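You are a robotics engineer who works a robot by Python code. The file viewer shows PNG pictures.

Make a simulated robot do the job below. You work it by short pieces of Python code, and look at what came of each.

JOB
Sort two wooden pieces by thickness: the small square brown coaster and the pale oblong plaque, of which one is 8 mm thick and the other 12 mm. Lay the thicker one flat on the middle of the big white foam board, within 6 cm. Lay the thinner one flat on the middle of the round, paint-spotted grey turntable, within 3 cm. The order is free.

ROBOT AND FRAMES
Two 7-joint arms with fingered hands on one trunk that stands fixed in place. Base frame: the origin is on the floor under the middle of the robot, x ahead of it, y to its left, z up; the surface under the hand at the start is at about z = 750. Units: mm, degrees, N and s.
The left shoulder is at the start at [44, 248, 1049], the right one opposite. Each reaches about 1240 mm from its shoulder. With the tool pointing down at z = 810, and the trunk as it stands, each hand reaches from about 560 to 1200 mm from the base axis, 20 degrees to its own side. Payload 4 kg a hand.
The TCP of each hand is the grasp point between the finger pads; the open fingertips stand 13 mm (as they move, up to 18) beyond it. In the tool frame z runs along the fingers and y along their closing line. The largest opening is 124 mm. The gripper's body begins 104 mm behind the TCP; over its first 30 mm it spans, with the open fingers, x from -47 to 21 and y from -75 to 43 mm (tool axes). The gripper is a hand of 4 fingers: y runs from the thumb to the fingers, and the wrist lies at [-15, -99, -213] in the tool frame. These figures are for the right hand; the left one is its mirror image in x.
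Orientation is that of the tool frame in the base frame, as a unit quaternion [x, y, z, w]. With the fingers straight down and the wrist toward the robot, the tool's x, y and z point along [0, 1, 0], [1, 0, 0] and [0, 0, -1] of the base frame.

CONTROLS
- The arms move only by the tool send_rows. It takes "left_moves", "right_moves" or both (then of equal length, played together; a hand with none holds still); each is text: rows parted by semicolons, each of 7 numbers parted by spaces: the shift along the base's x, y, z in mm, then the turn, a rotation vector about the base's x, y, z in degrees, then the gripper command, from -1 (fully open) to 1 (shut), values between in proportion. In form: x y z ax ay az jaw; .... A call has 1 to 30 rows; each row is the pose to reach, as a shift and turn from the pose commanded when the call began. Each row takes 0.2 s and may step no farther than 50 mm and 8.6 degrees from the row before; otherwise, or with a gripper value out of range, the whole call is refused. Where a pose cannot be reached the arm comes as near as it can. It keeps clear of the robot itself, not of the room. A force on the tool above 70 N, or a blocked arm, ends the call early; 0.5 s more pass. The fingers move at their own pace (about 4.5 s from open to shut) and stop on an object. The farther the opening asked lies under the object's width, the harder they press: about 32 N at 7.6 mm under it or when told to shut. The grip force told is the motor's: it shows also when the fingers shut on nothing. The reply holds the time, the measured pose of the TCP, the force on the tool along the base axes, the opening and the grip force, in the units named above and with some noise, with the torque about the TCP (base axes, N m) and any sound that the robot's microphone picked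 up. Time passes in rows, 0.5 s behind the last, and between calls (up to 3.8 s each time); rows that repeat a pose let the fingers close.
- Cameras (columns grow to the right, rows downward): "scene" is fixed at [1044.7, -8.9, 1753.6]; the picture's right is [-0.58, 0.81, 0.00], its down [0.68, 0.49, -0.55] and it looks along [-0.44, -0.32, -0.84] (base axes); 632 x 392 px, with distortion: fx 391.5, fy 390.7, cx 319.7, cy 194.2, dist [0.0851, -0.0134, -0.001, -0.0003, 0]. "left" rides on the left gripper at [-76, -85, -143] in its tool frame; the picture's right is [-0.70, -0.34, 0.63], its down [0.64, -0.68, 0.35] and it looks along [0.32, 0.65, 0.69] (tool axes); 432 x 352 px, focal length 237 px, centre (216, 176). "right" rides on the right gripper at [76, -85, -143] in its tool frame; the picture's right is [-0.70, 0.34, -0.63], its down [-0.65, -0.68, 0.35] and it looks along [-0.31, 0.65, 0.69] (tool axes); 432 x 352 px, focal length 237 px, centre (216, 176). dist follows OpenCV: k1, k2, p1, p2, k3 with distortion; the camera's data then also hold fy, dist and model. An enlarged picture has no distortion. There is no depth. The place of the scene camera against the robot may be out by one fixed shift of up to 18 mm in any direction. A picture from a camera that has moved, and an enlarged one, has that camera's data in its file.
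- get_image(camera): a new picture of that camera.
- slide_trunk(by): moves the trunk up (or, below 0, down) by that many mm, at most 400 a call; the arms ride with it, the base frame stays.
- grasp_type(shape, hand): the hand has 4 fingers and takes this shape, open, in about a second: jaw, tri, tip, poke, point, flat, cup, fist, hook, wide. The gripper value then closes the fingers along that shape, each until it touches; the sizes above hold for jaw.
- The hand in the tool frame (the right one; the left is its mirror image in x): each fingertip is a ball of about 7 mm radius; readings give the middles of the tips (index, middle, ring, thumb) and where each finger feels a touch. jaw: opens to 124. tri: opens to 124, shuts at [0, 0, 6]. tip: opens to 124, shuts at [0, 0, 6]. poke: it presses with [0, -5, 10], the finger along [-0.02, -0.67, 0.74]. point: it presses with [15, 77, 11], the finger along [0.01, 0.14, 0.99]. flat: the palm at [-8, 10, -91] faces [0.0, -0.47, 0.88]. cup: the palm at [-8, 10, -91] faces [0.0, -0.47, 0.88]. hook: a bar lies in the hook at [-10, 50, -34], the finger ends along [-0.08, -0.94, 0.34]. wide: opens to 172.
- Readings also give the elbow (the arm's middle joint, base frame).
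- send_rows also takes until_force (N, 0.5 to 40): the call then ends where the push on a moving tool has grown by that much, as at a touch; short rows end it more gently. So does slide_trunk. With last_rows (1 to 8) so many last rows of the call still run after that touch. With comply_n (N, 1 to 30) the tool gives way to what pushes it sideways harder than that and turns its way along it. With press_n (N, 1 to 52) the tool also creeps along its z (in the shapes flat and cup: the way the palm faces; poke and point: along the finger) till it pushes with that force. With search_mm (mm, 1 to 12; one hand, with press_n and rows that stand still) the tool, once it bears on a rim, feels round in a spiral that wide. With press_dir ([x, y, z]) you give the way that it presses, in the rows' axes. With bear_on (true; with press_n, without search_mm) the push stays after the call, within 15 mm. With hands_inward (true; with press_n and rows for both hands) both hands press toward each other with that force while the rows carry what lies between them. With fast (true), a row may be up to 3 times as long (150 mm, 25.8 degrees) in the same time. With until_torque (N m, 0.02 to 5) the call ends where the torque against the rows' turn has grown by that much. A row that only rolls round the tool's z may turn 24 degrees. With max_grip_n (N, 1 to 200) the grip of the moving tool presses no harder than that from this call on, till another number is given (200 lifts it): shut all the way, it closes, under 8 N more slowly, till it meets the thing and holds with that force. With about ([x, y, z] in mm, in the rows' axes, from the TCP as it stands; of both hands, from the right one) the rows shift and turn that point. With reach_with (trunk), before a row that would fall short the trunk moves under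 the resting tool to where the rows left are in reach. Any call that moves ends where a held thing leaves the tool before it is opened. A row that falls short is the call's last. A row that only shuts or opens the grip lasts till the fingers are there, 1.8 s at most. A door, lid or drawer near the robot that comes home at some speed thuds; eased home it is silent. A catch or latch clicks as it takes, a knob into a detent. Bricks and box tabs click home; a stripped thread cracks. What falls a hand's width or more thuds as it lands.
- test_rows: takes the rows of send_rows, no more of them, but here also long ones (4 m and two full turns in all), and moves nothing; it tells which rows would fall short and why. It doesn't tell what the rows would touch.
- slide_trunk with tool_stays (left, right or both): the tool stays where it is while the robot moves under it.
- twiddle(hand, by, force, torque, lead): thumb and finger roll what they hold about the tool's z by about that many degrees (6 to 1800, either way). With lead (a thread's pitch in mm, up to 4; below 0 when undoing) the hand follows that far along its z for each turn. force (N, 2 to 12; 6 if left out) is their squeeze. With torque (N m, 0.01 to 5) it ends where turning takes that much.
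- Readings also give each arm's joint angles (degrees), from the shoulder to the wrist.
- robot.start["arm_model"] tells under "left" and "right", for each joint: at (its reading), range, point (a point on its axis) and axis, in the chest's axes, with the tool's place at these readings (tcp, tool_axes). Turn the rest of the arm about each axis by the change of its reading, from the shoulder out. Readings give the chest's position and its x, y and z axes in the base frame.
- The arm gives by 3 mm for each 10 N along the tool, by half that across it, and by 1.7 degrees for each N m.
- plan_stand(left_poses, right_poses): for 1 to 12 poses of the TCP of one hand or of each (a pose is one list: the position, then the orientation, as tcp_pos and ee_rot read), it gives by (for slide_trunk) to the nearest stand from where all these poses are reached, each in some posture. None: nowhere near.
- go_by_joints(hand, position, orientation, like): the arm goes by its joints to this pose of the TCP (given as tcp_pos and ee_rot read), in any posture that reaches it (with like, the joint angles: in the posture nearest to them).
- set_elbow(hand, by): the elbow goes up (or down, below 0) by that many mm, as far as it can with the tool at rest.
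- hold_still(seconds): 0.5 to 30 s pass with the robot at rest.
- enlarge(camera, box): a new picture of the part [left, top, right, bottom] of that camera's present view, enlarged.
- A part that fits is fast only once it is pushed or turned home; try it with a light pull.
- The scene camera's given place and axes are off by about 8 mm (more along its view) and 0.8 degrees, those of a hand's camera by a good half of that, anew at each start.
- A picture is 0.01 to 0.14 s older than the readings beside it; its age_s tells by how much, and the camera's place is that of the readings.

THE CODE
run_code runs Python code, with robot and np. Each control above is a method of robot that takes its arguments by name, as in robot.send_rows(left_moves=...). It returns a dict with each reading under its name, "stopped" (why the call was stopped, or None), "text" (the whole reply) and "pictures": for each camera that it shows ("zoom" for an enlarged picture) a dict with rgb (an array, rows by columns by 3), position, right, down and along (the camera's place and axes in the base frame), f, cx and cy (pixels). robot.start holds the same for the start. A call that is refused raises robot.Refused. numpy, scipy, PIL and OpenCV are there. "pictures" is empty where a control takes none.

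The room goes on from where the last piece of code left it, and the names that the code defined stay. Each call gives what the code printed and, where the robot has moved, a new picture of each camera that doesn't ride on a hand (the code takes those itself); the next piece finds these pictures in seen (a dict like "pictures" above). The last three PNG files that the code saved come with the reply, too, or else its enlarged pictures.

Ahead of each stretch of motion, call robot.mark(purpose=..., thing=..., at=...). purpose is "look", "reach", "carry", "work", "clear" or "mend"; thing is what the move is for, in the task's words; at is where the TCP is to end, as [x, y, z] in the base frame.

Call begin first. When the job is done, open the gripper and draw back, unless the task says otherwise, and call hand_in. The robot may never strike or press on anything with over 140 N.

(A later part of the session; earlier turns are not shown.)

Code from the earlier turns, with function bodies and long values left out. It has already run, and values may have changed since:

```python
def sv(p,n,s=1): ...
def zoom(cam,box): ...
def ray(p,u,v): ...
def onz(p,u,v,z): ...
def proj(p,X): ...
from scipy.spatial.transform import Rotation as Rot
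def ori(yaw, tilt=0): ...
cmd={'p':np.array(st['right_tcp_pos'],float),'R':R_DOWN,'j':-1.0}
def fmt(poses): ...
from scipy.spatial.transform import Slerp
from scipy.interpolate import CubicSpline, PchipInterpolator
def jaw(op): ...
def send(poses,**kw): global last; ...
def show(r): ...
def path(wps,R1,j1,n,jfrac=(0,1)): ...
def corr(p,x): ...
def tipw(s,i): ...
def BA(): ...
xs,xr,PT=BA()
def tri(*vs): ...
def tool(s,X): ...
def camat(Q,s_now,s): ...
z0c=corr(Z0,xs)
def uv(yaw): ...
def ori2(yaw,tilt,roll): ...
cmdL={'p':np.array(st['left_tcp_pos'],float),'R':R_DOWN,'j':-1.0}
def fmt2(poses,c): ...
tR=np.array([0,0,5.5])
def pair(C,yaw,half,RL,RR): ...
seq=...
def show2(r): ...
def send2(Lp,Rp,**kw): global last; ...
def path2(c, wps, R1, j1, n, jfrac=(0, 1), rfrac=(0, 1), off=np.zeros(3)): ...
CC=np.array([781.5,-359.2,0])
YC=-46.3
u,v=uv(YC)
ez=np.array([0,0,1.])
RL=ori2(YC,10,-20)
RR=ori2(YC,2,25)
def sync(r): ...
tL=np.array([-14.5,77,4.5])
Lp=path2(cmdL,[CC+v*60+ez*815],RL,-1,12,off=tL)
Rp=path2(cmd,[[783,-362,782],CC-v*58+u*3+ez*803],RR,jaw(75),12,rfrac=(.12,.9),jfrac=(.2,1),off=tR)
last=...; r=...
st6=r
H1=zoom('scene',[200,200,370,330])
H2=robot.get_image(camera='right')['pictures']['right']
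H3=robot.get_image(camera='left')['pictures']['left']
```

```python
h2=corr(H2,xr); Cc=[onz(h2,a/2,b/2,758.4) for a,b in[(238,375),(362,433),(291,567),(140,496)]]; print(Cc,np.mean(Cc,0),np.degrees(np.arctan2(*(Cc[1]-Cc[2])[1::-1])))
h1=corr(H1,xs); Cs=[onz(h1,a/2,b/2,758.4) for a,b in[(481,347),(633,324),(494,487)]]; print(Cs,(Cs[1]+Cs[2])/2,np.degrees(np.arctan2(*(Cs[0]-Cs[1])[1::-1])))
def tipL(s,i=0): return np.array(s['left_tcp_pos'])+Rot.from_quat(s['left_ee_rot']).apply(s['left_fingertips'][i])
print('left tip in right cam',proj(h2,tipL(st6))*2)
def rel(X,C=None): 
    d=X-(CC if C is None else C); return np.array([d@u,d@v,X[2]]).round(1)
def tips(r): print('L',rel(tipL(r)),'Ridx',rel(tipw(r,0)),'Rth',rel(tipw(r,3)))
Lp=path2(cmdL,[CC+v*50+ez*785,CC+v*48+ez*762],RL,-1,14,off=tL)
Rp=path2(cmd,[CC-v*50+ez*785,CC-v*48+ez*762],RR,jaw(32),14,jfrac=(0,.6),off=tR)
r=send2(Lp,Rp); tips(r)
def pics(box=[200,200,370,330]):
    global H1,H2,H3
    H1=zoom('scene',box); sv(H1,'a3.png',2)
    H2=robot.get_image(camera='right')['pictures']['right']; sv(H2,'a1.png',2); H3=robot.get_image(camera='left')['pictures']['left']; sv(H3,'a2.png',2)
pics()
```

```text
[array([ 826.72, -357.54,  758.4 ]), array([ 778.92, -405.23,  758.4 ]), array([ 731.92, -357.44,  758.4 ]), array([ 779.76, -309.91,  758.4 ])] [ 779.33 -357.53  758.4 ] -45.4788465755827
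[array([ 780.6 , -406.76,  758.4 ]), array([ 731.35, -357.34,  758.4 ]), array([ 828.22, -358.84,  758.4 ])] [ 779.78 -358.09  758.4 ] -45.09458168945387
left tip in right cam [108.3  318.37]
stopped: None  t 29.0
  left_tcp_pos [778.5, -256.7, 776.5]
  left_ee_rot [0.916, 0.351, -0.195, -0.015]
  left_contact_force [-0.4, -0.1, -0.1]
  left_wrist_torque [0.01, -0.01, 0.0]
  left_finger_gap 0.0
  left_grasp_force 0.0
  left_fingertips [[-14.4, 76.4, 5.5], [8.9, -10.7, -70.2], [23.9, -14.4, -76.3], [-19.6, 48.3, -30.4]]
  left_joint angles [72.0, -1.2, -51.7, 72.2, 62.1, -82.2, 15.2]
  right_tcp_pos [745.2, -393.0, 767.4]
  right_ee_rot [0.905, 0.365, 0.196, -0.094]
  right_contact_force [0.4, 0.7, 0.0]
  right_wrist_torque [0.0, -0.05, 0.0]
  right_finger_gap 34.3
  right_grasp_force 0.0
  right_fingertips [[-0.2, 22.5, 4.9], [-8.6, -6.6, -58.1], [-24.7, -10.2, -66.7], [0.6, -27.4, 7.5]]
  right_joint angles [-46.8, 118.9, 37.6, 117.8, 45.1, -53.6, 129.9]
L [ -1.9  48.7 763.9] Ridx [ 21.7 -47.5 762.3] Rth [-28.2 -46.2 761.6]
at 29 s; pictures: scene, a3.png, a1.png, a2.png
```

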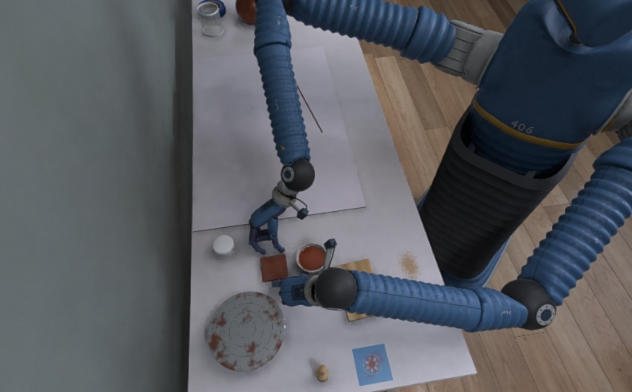

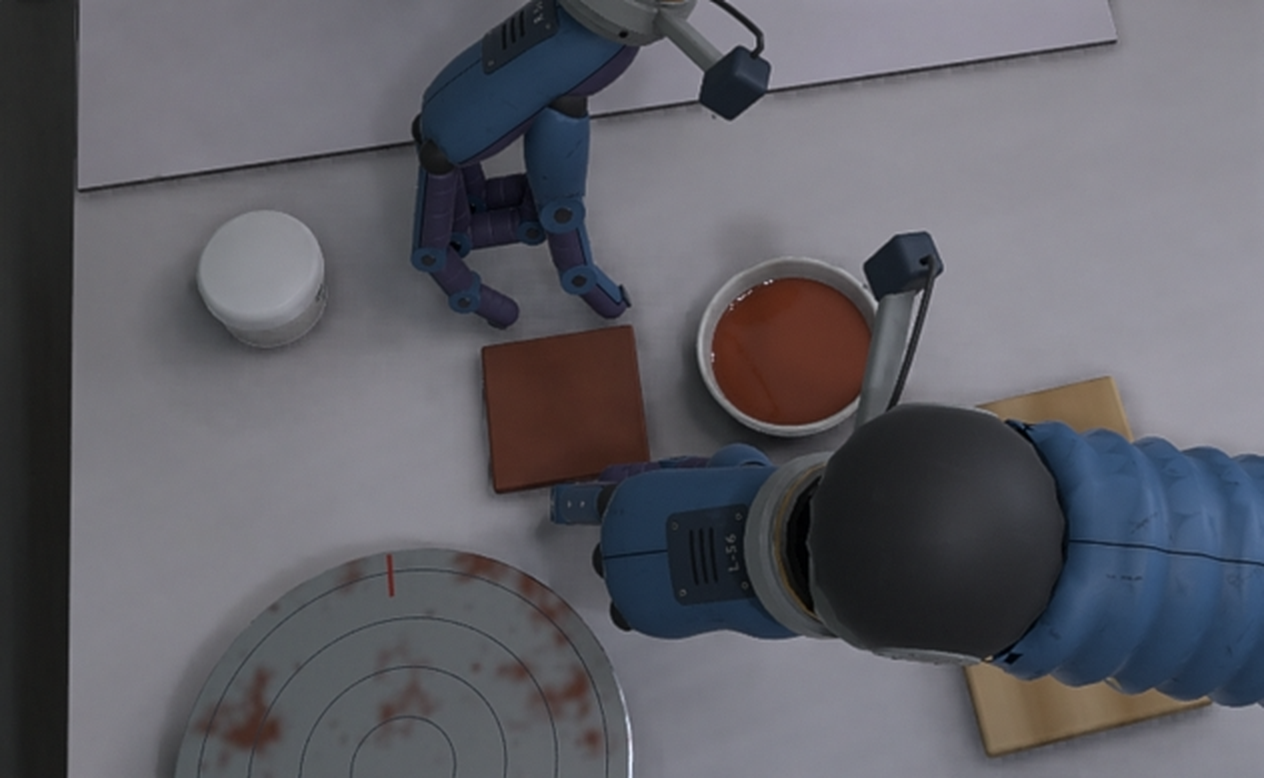

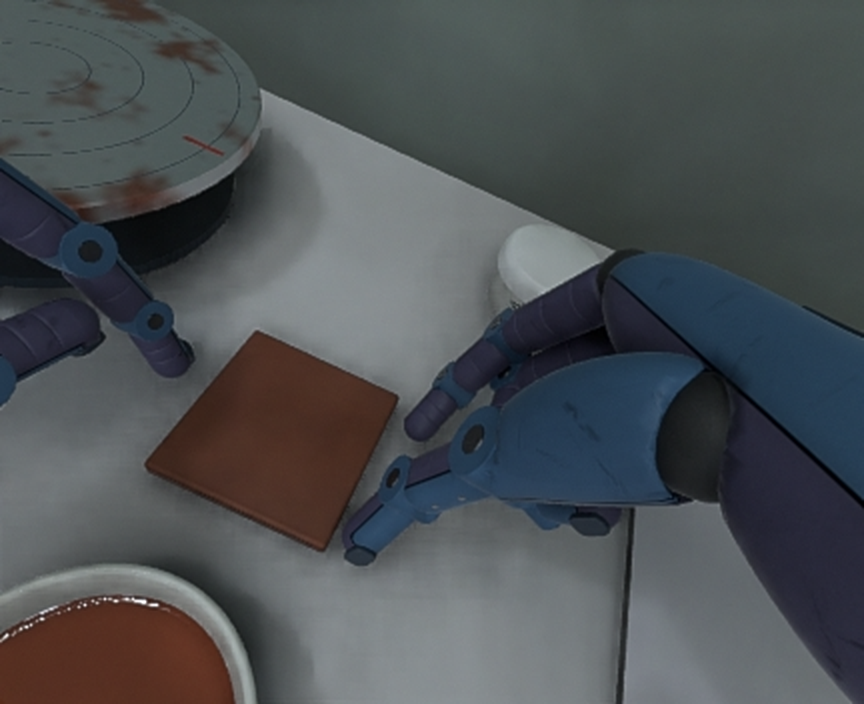

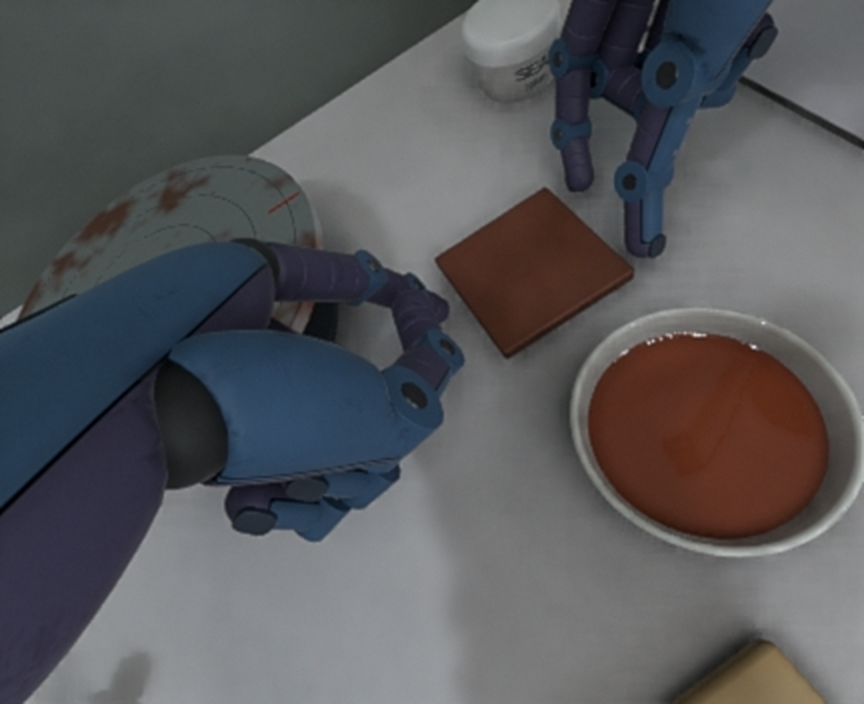

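```python
def step2(dL,dR,n,hold=0,RLn=None,RRn=None,**kw):
    Lp=path2(cmdL,[cmdL['p']+cmdL['R'].apply(tL)+dL],RLn if RLn is not None else cmdL['R'],cmdL['j'],n,off=tL)
    Rp=path2(cmd,[cmd['p']+cmd['R'].apply(tR)+dR],RRn if RRn is not None else cmd['R'],cmd['j'],n,off=tR)
    return send2(Lp+[Lp[-1]]*hold,Rp+[Rp[-1]]*hold,**kw)
r=step2(-v*3.5-ez*6.8,v*2.5+u*0.8-ez*5.0,4); tips(r); pics()
```

```text
stopped: None  t 30.4
  left_tcp_pos [775.7, -257.6, 769.0]
  left_ee_rot [0.916, 0.351, -0.194, -0.016]
  left_contact_force [0.8, 0.4, 0.9]
  left_wrist_torque [0.01, -0.01, -0.02]
  left_finger_gap 0.0
  left_grasp_force 0.1
  left_fingertips [[-14.4, 76.4, 5.5], [8.9, -10.7, -70.2], [23.9, -14.4, -76.3], [-19.6, 48.3, -30.4]]
  left_joint angles [71.5, -1.2, -52.0, 72.4, 61.8, -81.9, 15.3]
  right_tcp_pos [747.1, -392.4, 763.8]
  right_ee_rot [0.905, 0.364, 0.198, -0.094]
  right_contact_force [0.2, -0.2, 1.6]
  right_wrist_torque [-0.07, -0.02, -0.01]
  right_finger_gap 34.3
  right_grasp_force 0.2
  right_fingertips [[-0.2, 22.5, 4.9], [-8.6, -6.6, -58.1], [-24.2, -9.4, -65.8], [1.7, -25.9, 7.6]]
  right_touch [[-5.9, 22.1, 11.5], None, None, None]
  right_joint angles [-47.3, 119.3, 37.7, 117.5, 44.6, -53.5, 130.4]
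L [ -3.2  46.  756.2] Ridx [ 22.6 -45.7 758.7] Rth [-25.9 -43.2 758.3]
at 30 s; pictures: scene, a3.png, a1.png, a2.png
```

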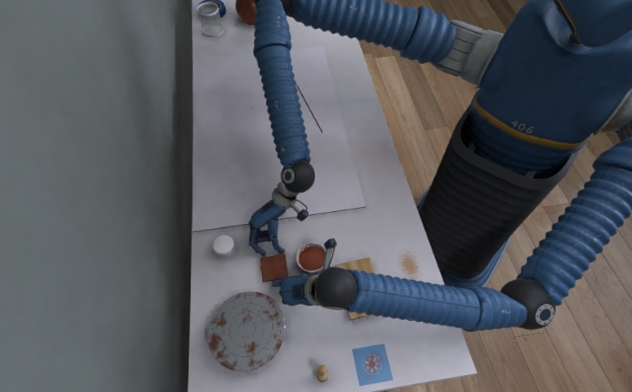

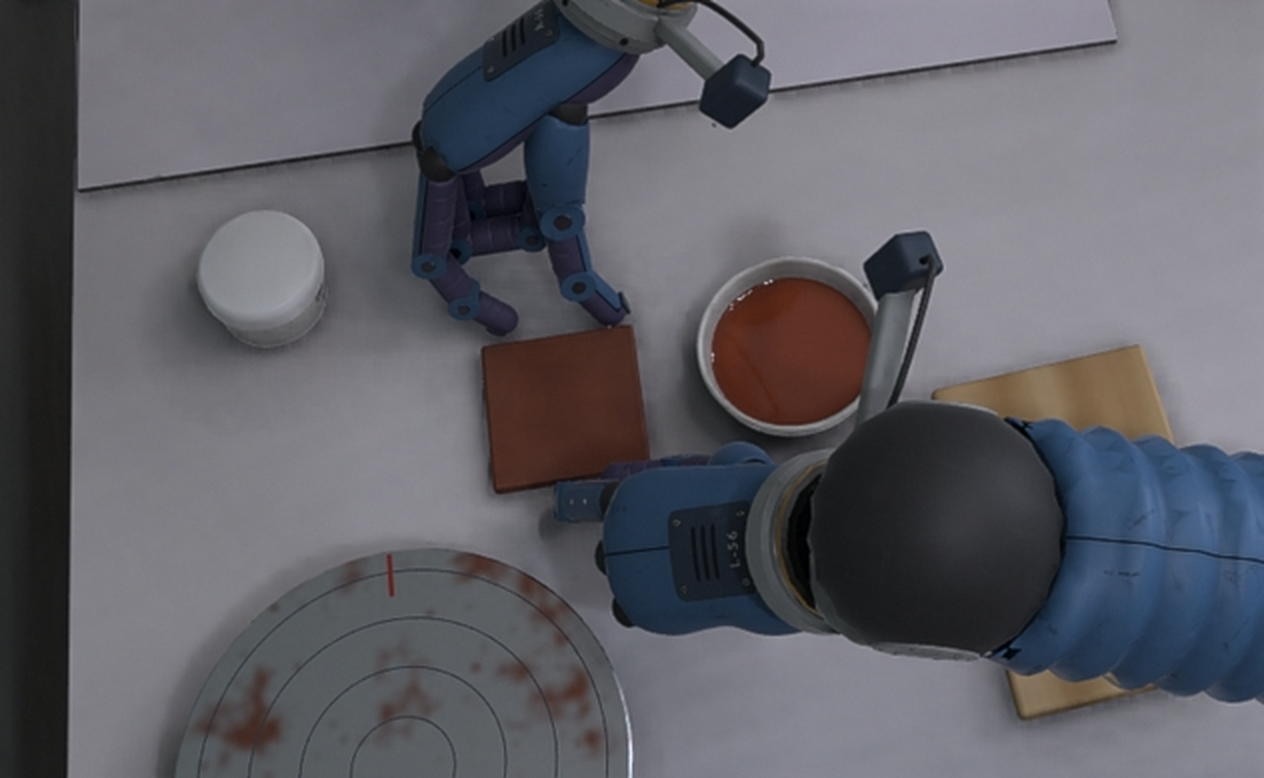

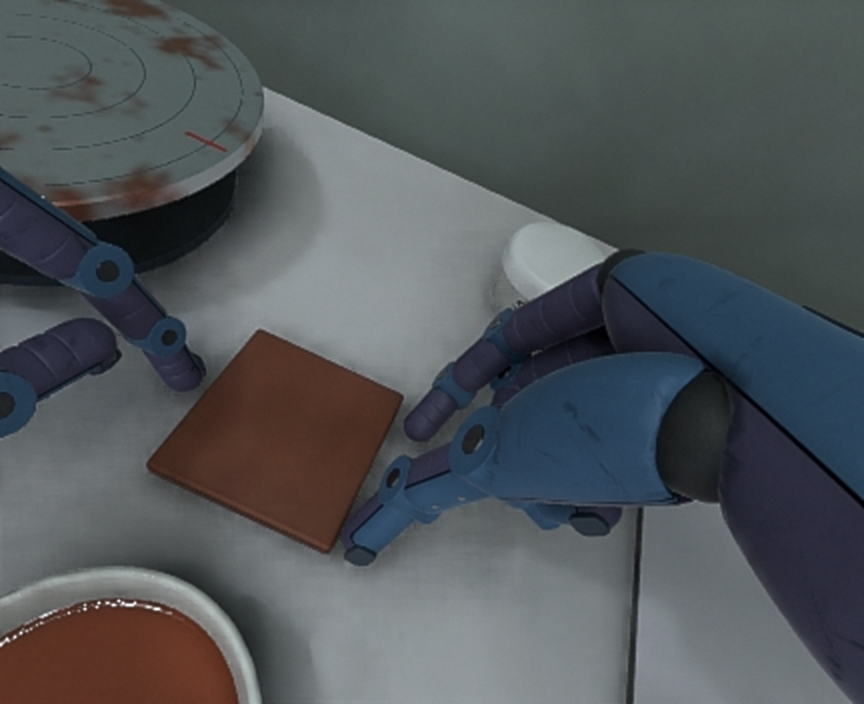

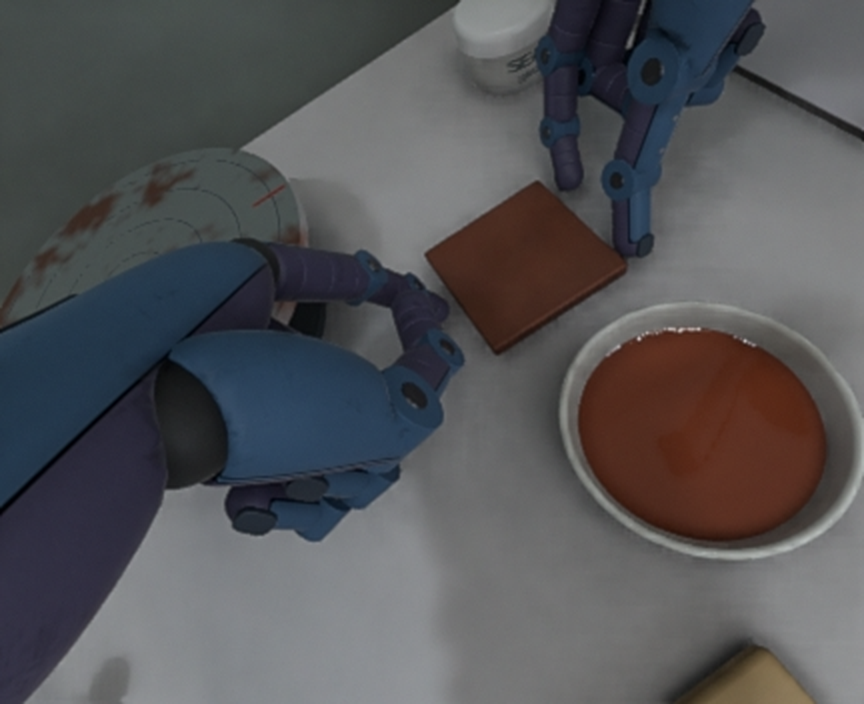

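```python
S1=robot.get_image(camera='scene')['pictures']['scene']; sv(S1,'a1.png',2)
Zq=zoom('scene',[290,230,440,350]); sv(Zq,'a2.png',2)
print(last['left_elbow'], 'wrist',np.array(last['left_tcp_pos'])+Rot.from_quat(last['left_ee_rot']).apply([15,-99,-213]))
h1=corr(H1,xs); print([onz(h1,a/2,b/2,762) for a,b in[(933,394),(1140,345),(1022,716)]])
print([onz(z0c,a,b,762) for a,b in[(347,166),(425,147),(378,290)]])
```

```text
[512.6, 208.2, 825.2] wrist [ 800.92 -150.54  977.08]
[array([ 680.96, -225.22,  762.  ]), array([ 606.73, -162.09,  762.  ]), array([ 777.39, -114.39,  762.  ])]
[array([ 760.83, -235.99,  762.  ]), array([ 685.93, -172.46,  762.  ]), array([ 856.57, -123.59,  762.  ])]
at 30 s; pictures: a1.png, a2.png
```

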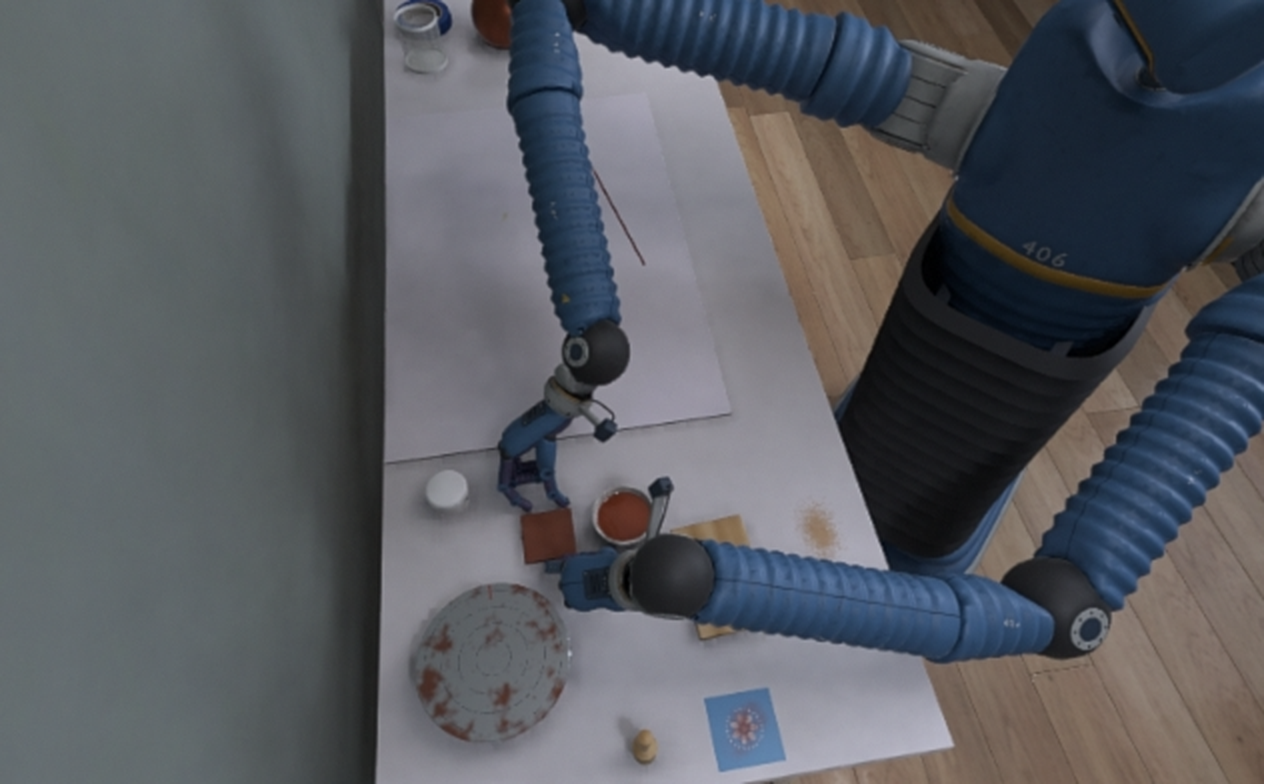

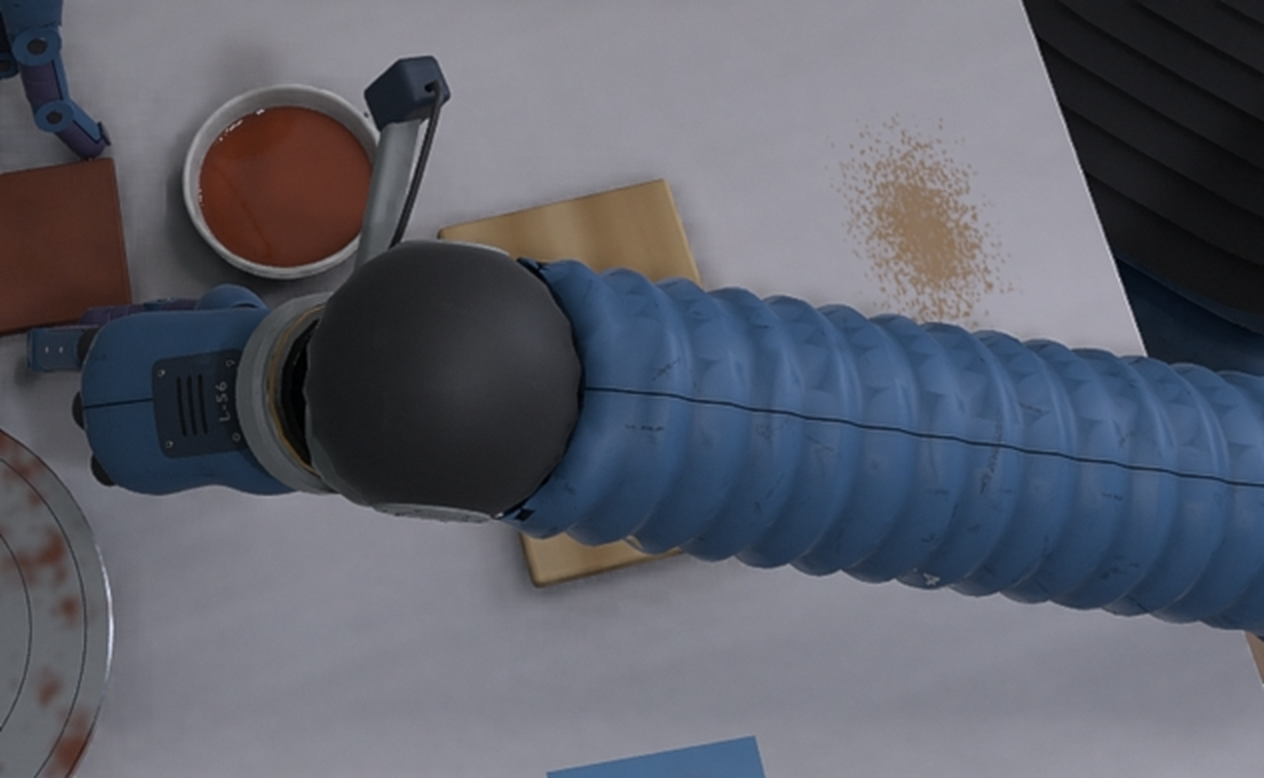

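```python
RR=ori2(YC+0.8,1,25)
r=step2(-v*6-ez*0.5+u*0.7,v*5+ez*0.3,4,hold=2,RRn=RR); tips(r); pics()
def sq(r): 
    for s in('left','right'):
        f=np.array(r.get(s+'_mean force',r[s+'_contact_force'])); print(s,'F(u,v,z)',round(f@u,2),round(f@v,2),f[2])
sq(r)
```

```text
stopped: None  t 32.1
  left_tcp_pos [772.5, -263.0, 769.6]
  left_ee_rot [0.915, 0.355, -0.193, -0.015]
  left_contact_force [2.4, 2.1, -0.3]
  left_mean force [2.16, 2.12, -0.1]
  left_wrist_torque [0.04, -0.03, 0.32]
  left_finger_gap 116.2
  left_grasp_force 0.0
  left_fingertips [[-12.7, 75.9, 4.4], [8.9, -10.7, -70.2], [23.9, -14.4, -76.3], [-19.6, 48.3, -30.4]]
  left_touch [[-17.6, 81.0, 10.1], None, None, None]
  left_joint angles [72.4, -0.6, -54.1, 72.6, 63.0, -80.4, 16.9]
  right_tcp_pos [751.4, -388.3, 763.1]
  right_ee_rot [0.904, 0.369, 0.198, -0.089]
  right_contact_force [-3.2, -1.0, 4.6]
  right_mean force [-2.64, -1.16, 4.19]
  right_wrist_torque [-0.03, -0.04, 0.02]
  right_finger_gap 32.4
  right_grasp_force 0.1
  right_fingertips [[-0.2, 22.5, 4.9], [-8.6, -6.6, -58.1], [-23.9, -9.9, -66.9], [0.5, -25.4, 6.9]]
  right_touch [[-2.2, 22.3, 12.3], None, None, [3.0, -24.5, 11.6]]
  right_joint angles [-47.7, 119.9, 37.9, 117.2, 44.1, -53.4, 130.6]
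L [ -1.7  42.6 757.4] Ridx [ 22.6 -39.6 758.2] Rth [-25.3 -38.9 757.4]
left F(u,v,z) -0.04 3.03 -0.1
right F(u,v,z) -0.99 -2.71 4.19
at 32 s; pictures: scene, a3.png, a1.png, a2.png
```

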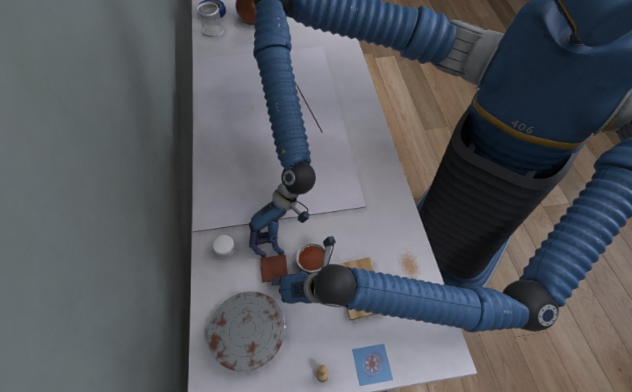

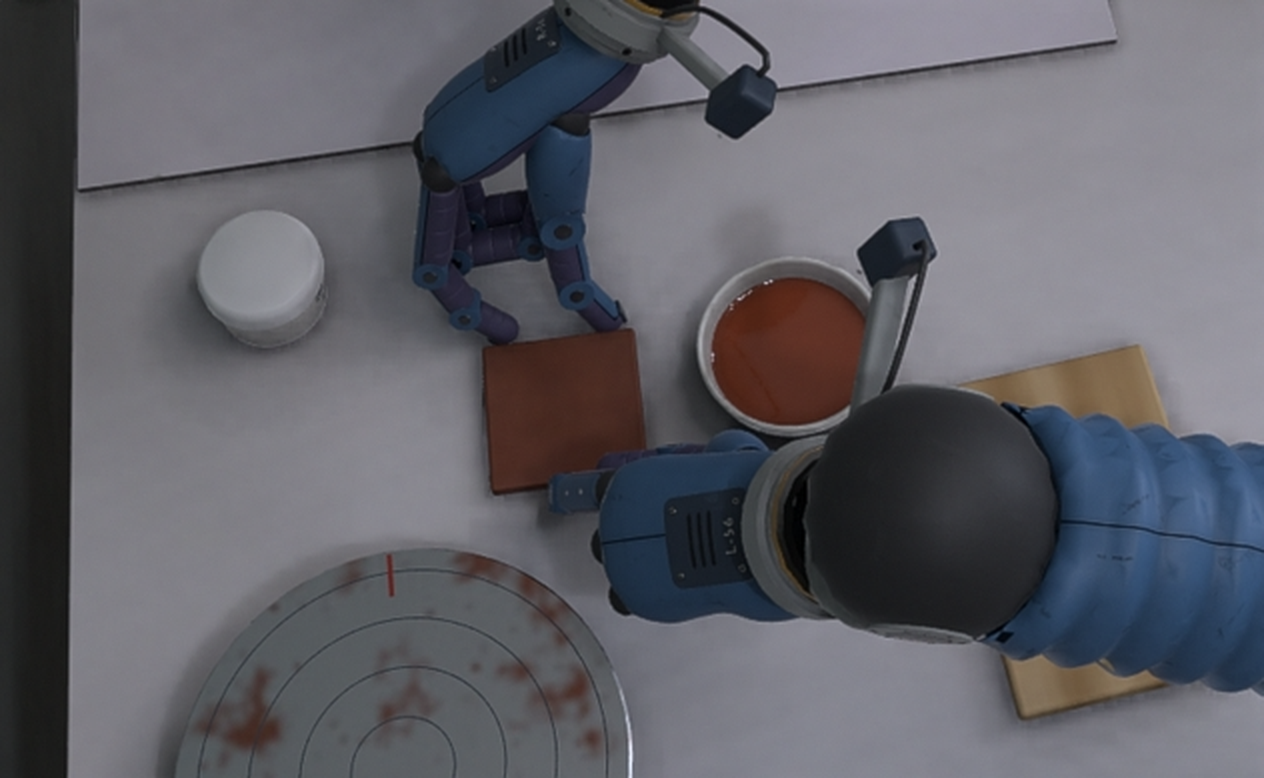

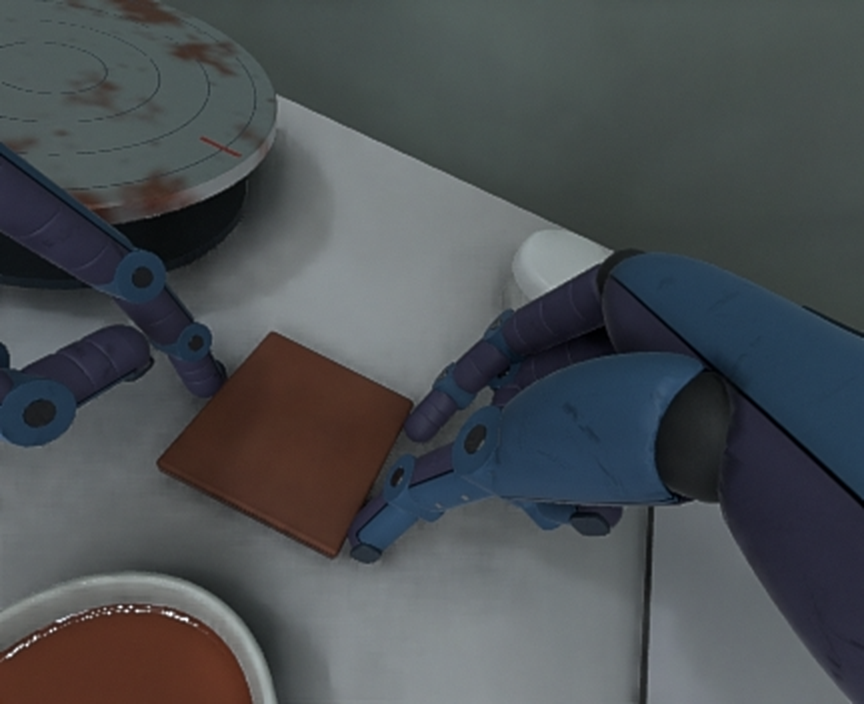

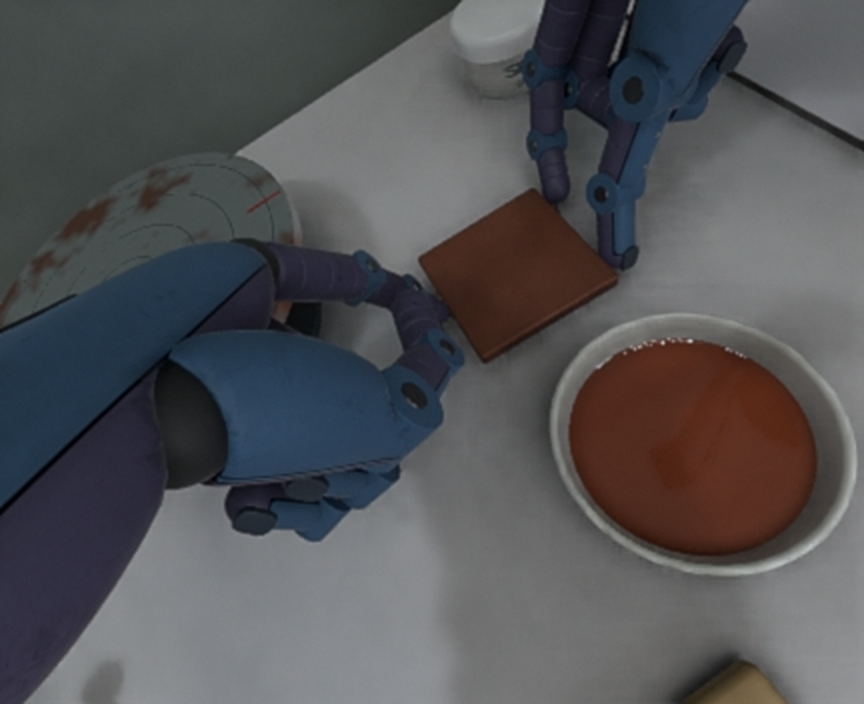

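```python
robot.mark(purpose='carry',thing='small square brown coaster (the thinner piece) to the turntable',at=[919,-327,816])
pl,pr=cmdL['p'].copy(),cmd['p'].copy()
prof=[(1.3,0,0.5),(1.3,1.5,2.7),(1.3,4.5,5.8),(1.3,9,10.3),(1.3,14,15.3),(1.3,14,15.3)]
r=send2([(pl-v*s+ez*a,cmdL['R'],-1) for s,a,b in prof],[(pr+v*s+ez*b,cmd['R'],cmd['j']) for s,a,b in prof]); tips(r); sq(r); pics()
sv(zoom('right',[60,150,230,290]),'a1.png',2)
```

```text
stopped: None  t 33.8
  left_tcp_pos [772.3, -262.4, 781.9]
  left_ee_rot [0.913, 0.359, -0.192, -0.016]
  left_contact_force [4.6, 4.3, -0.3]
  left_wrist_torque [0.08, -0.09, 0.45]
  left_finger_gap 0.1
  left_grasp_force 0.1
  left_fingertips [[-13.9, 75.8, 5.2], [8.9, -10.7, -70.2], [23.9, -14.4, -76.3], [-19.6, 48.3, -30.4]]
  left_touch [[-19.0, 82.2, 10.1], None, None, None]
  left_joint angles [73.1, -0.7, -53.8, 73.1, 63.0, -81.3, 17.8]
  right_tcp_pos [749.8, -388.6, 777.2]
  right_ee_rot [0.905, 0.369, 0.194, -0.09]
  right_contact_force [-4.3, -4.8, -0.5]
  right_wrist_torque [-0.03, 0.06, -0.04]
  right_finger_gap 30.7
  right_grasp_force 0.1
  right_fingertips [[0.3, 23.9, 5.1], [-8.6, -6.6, -58.1], [-23.9, -9.9, -66.9], [-0.1, -21.8, 6.4]]
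  right_touch [[2.9, 24.7, 12.3], None, None, [5.4, -21.7, 10.0]]
  right_joint angles [-46.1, 119.8, 37.8, 117.6, 45.9, -53.9, 129.3]
L [ -2.3  42.2 769.1] Ridx [ 23.1 -40.5 772.2] Rth [-22.6 -41.  771.8]
left F(u,v,z) 0.07 6.3 -0.3
right F(u,v,z) 0.5 -6.42 -0.5
at 34 s; pictures: scene, a3.png, a2.png, a1.png
```

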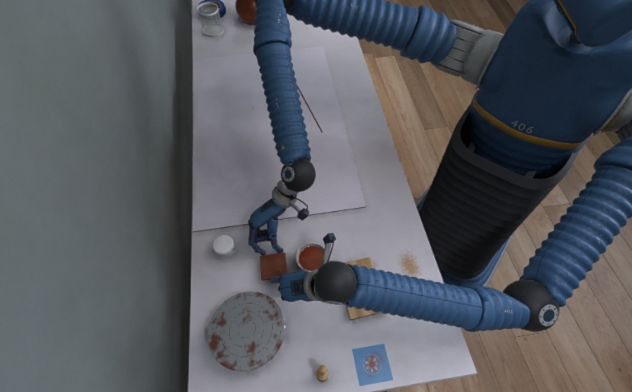

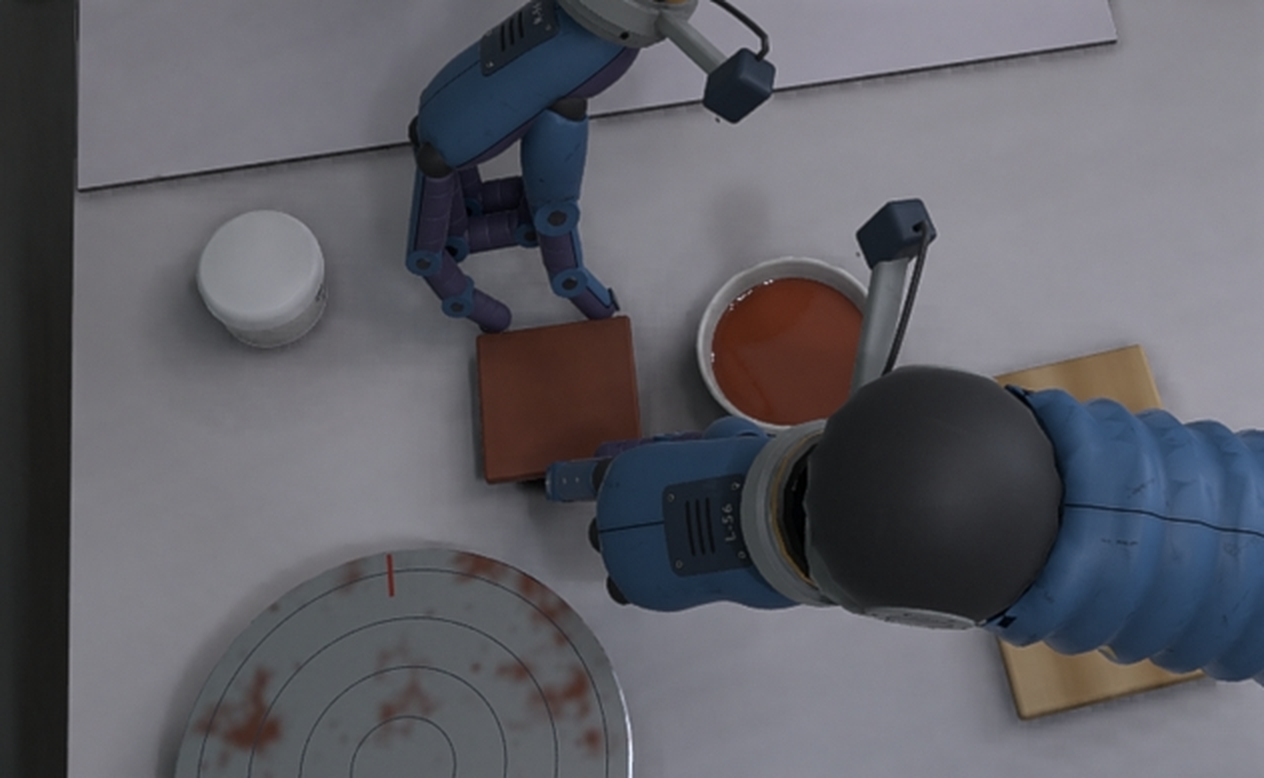

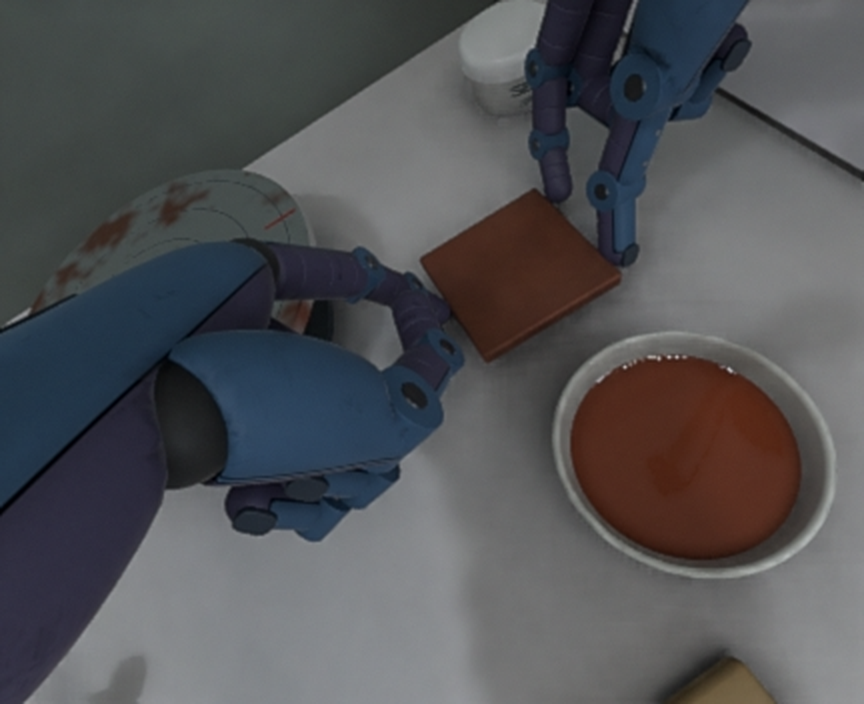

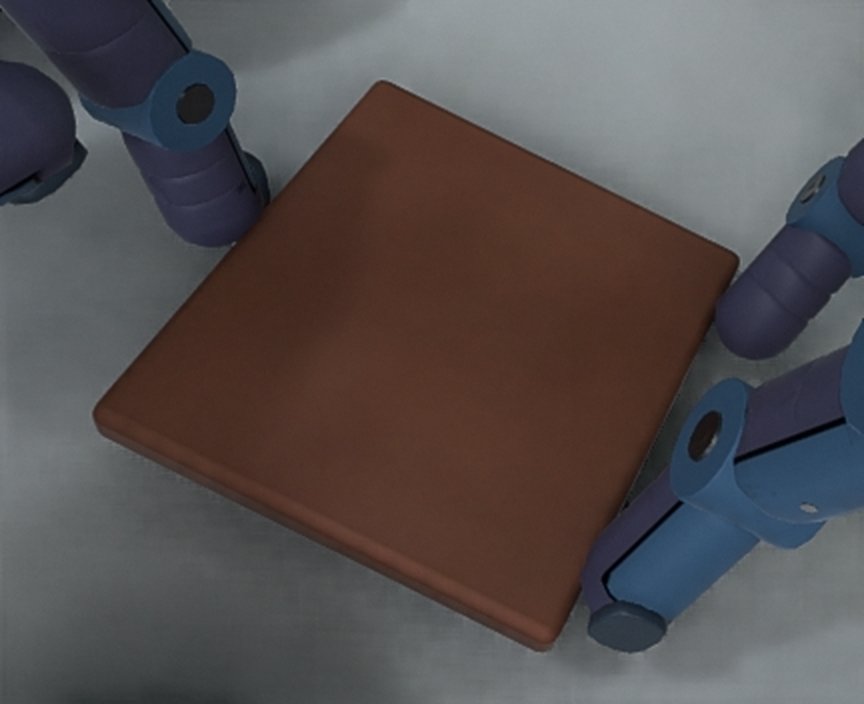

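```python
def carry(wps,n,dzL=0,**kw):
    pts=np.array([[0,0,0]]+wps,float); s=np.r_[0,np.cumsum(np.linalg.norm(np.diff(pts,axis=0),axis=1))]; s/=s[-1]
    f=PchipInterpolator(s,pts); Lp=[];Rp=[]
    for i in range(1,n+1):
        t=i/n; w=min(1,t*t*(3-2*t)*0.75+0.25*t); d=f(w)
        Lp.append((cmdL['p']+d+ez*dzL*min(1,3*t),cmdL['R'],cmdL['j'])); Rp.append((cmd['p']+d,cmd['R'],cmd['j']))
    return Lp,Rp
Lp,Rp=carry([[2,1,38],[28,10,62],[85,31,68],[152,55,60],[166.2,60.3,46]],22,dzL=1.0)
t_=robot.test_rows(left_moves=fmt2(Lp,cmdL),right_moves=fmt2(Rp,cmd))['text']; print(t_)
if t_.startswith('every'):
    r=send2(Lp,Rp); CC=np.array([947.7,-297.5,0]); tips(r); sq(r); pics([170,260,340,390])
```

```text
every row is in reach
left fingertips at the last pose, as now bent (base frame): [[974.0, -270.0, 820.0], [962.0, -183.0, 894.0], [972.0, -170.0, 895.0], [965.0, -250.0, 857.0]]
right fingertips at the last pose, as now bent (base frame): [[934.0, -341.0, 819.0], [891.0, -346.0, 872.0], [875.0, -356.0, 874.0], [903.0, -309.0, 818.0]]
stopped: None  t 39.3
  left_tcp_pos [939.3, -203.5, 830.9]
  left_ee_rot [0.915, 0.355, -0.193, -0.015]
  left_contact_force [1.3, 2.8, 0.3]
  left_wrist_torque [0.05, -0.06, 0.24]
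  left_finger_gap 0.1
  left_grasp_force 0.1
  left_fingertips [[-15.6, 76.4, 4.1], [8.9, -10.7, -70.2], [23.9, -14.4, -76.3], [-19.6, 48.3, -30.4]]
  left_touch [[-19.4, 83.5, 10.1], None, None, None]
  left_joint angles [95.6, -3.5, -77.4, 36.4, 99.7, -69.2, -5.5]
  right_tcp_pos [916.8, -328.5, 824.1]
  right_ee_rot [0.904, 0.368, 0.196, -0.09]
  right_contact_force [-2.0, -2.9, 1.4]
  right_wrist_torque [0.02, 0.07, -0.06]
  right_finger_gap 32.1
  right_grasp_force 0.1
  right_fingertips [[0.8, 22.3, 5.1], [-9.1, -7.2, -58.1], [-23.9, -9.9, -66.9], [0.6, -24.7, 6.5]]
  right_touch [[3.3, 21.8, 13.1], None, None, [-0.6, -24.6, 12.7]]
  right_joint angles [-51.5, 137.7, 43.7, 95.1, 61.8, -47.8, 122.3]
L [  0.9  38.9 819.9] Ridx [ 23.2 -40.6 819.4] Rth [-23.8 -40.8 818.9]
left F(u,v,z) -1.13 2.87 0.3
right F(u,v,z) 0.71 -3.45 1.4
at 39 s; pictures: scene, a3.png, a1.png, a2.png
```

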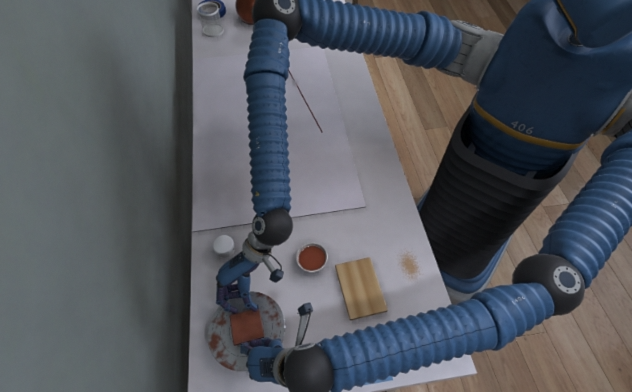

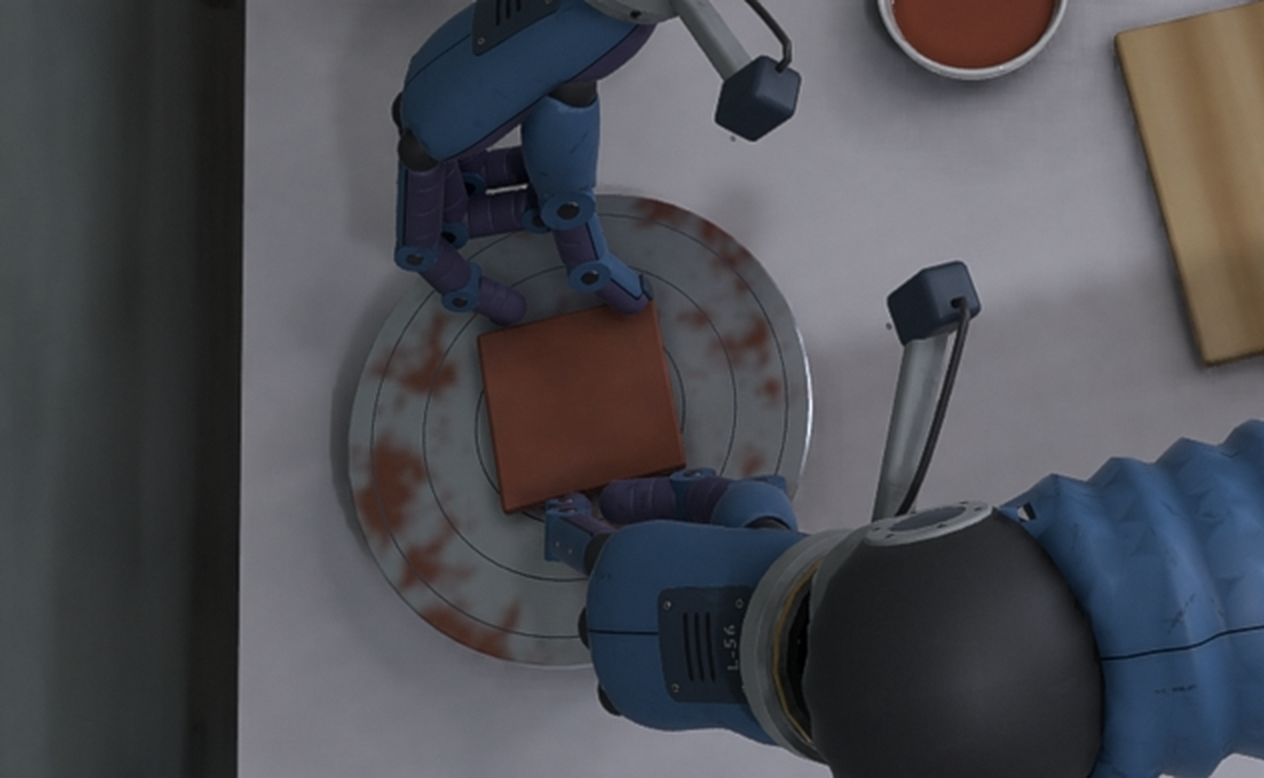

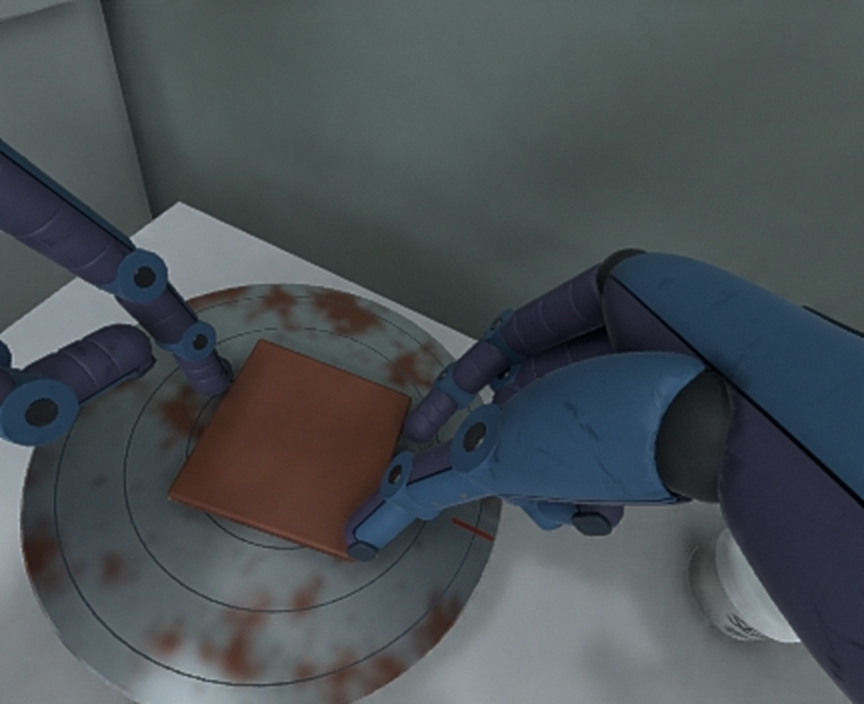

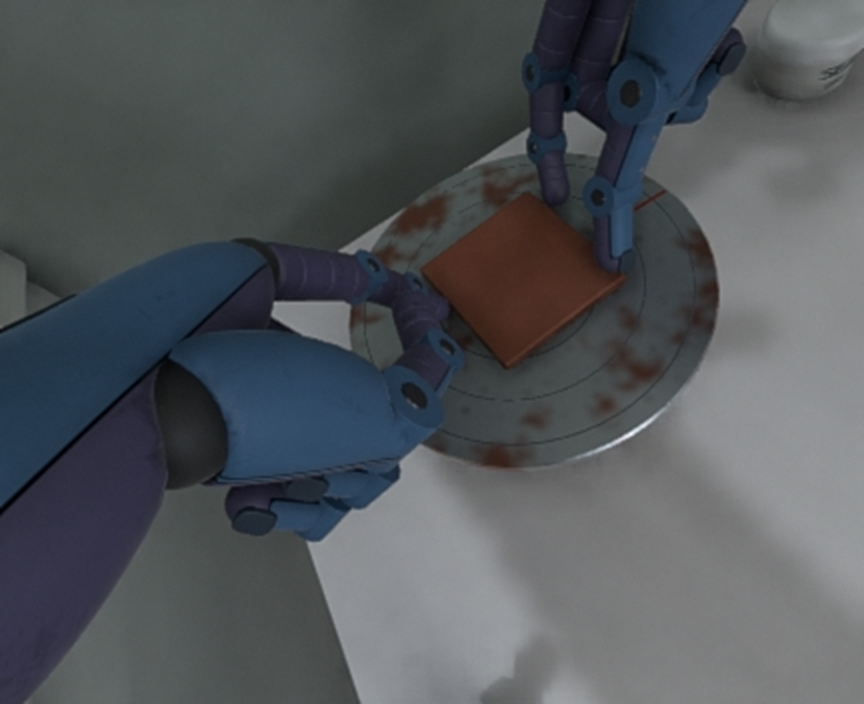

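```python
h1=corr(H1,xs);h2=corr(H2,xr)
for a in[(478,336,411,396),(687,465,169,494),(505,512,262,339)]: print(rel(tri((h1,a[0]/2,a[1]/2),(h2,a[2]/2,a[3]/2))))
RsR=Rot.from_quat(last['right_ee_rot']);RsL=Rot.from_quat(last['left_ee_rot'])
print([rel(np.array(last['right_tcp_pos'])+RsR.apply(t)) for t in last['right_touch'] if t],rel(np.array(last['left_tcp_pos'])+RsL.apply(last['left_touch'][0])))
print([rel(onz(h2,453/2,519/2,h)) for h in(800,804,808)],rel(PT['m1']))
sv(zoom('right',[60,150,230,290]),'a1.png',2); sv(zoom('left',[195,80,335,200]),'a2.png',2)
ZP3=zoom('scene',[310,245,410,330]); sv(ZP3,'a3.png',2)
```

```text
[ 35.6 -31.3 818.8]
[-40.6  26.9 813.5]
[ 27.3  35.6 818.7]
[array([ 22.5, -34.9, 813.2]), array([-23.8, -39.3, 812.8])] [  6.9  32.9 814.5]
[array([  2.6, -68.9, 800. ]), array([  0.9, -68.1, 804. ]), array([ -0.8, -67.3, 808. ])] [  1.9 -70.3 803. ]
at 39 s; pictures: a1.png, a2.png, a3.png
```

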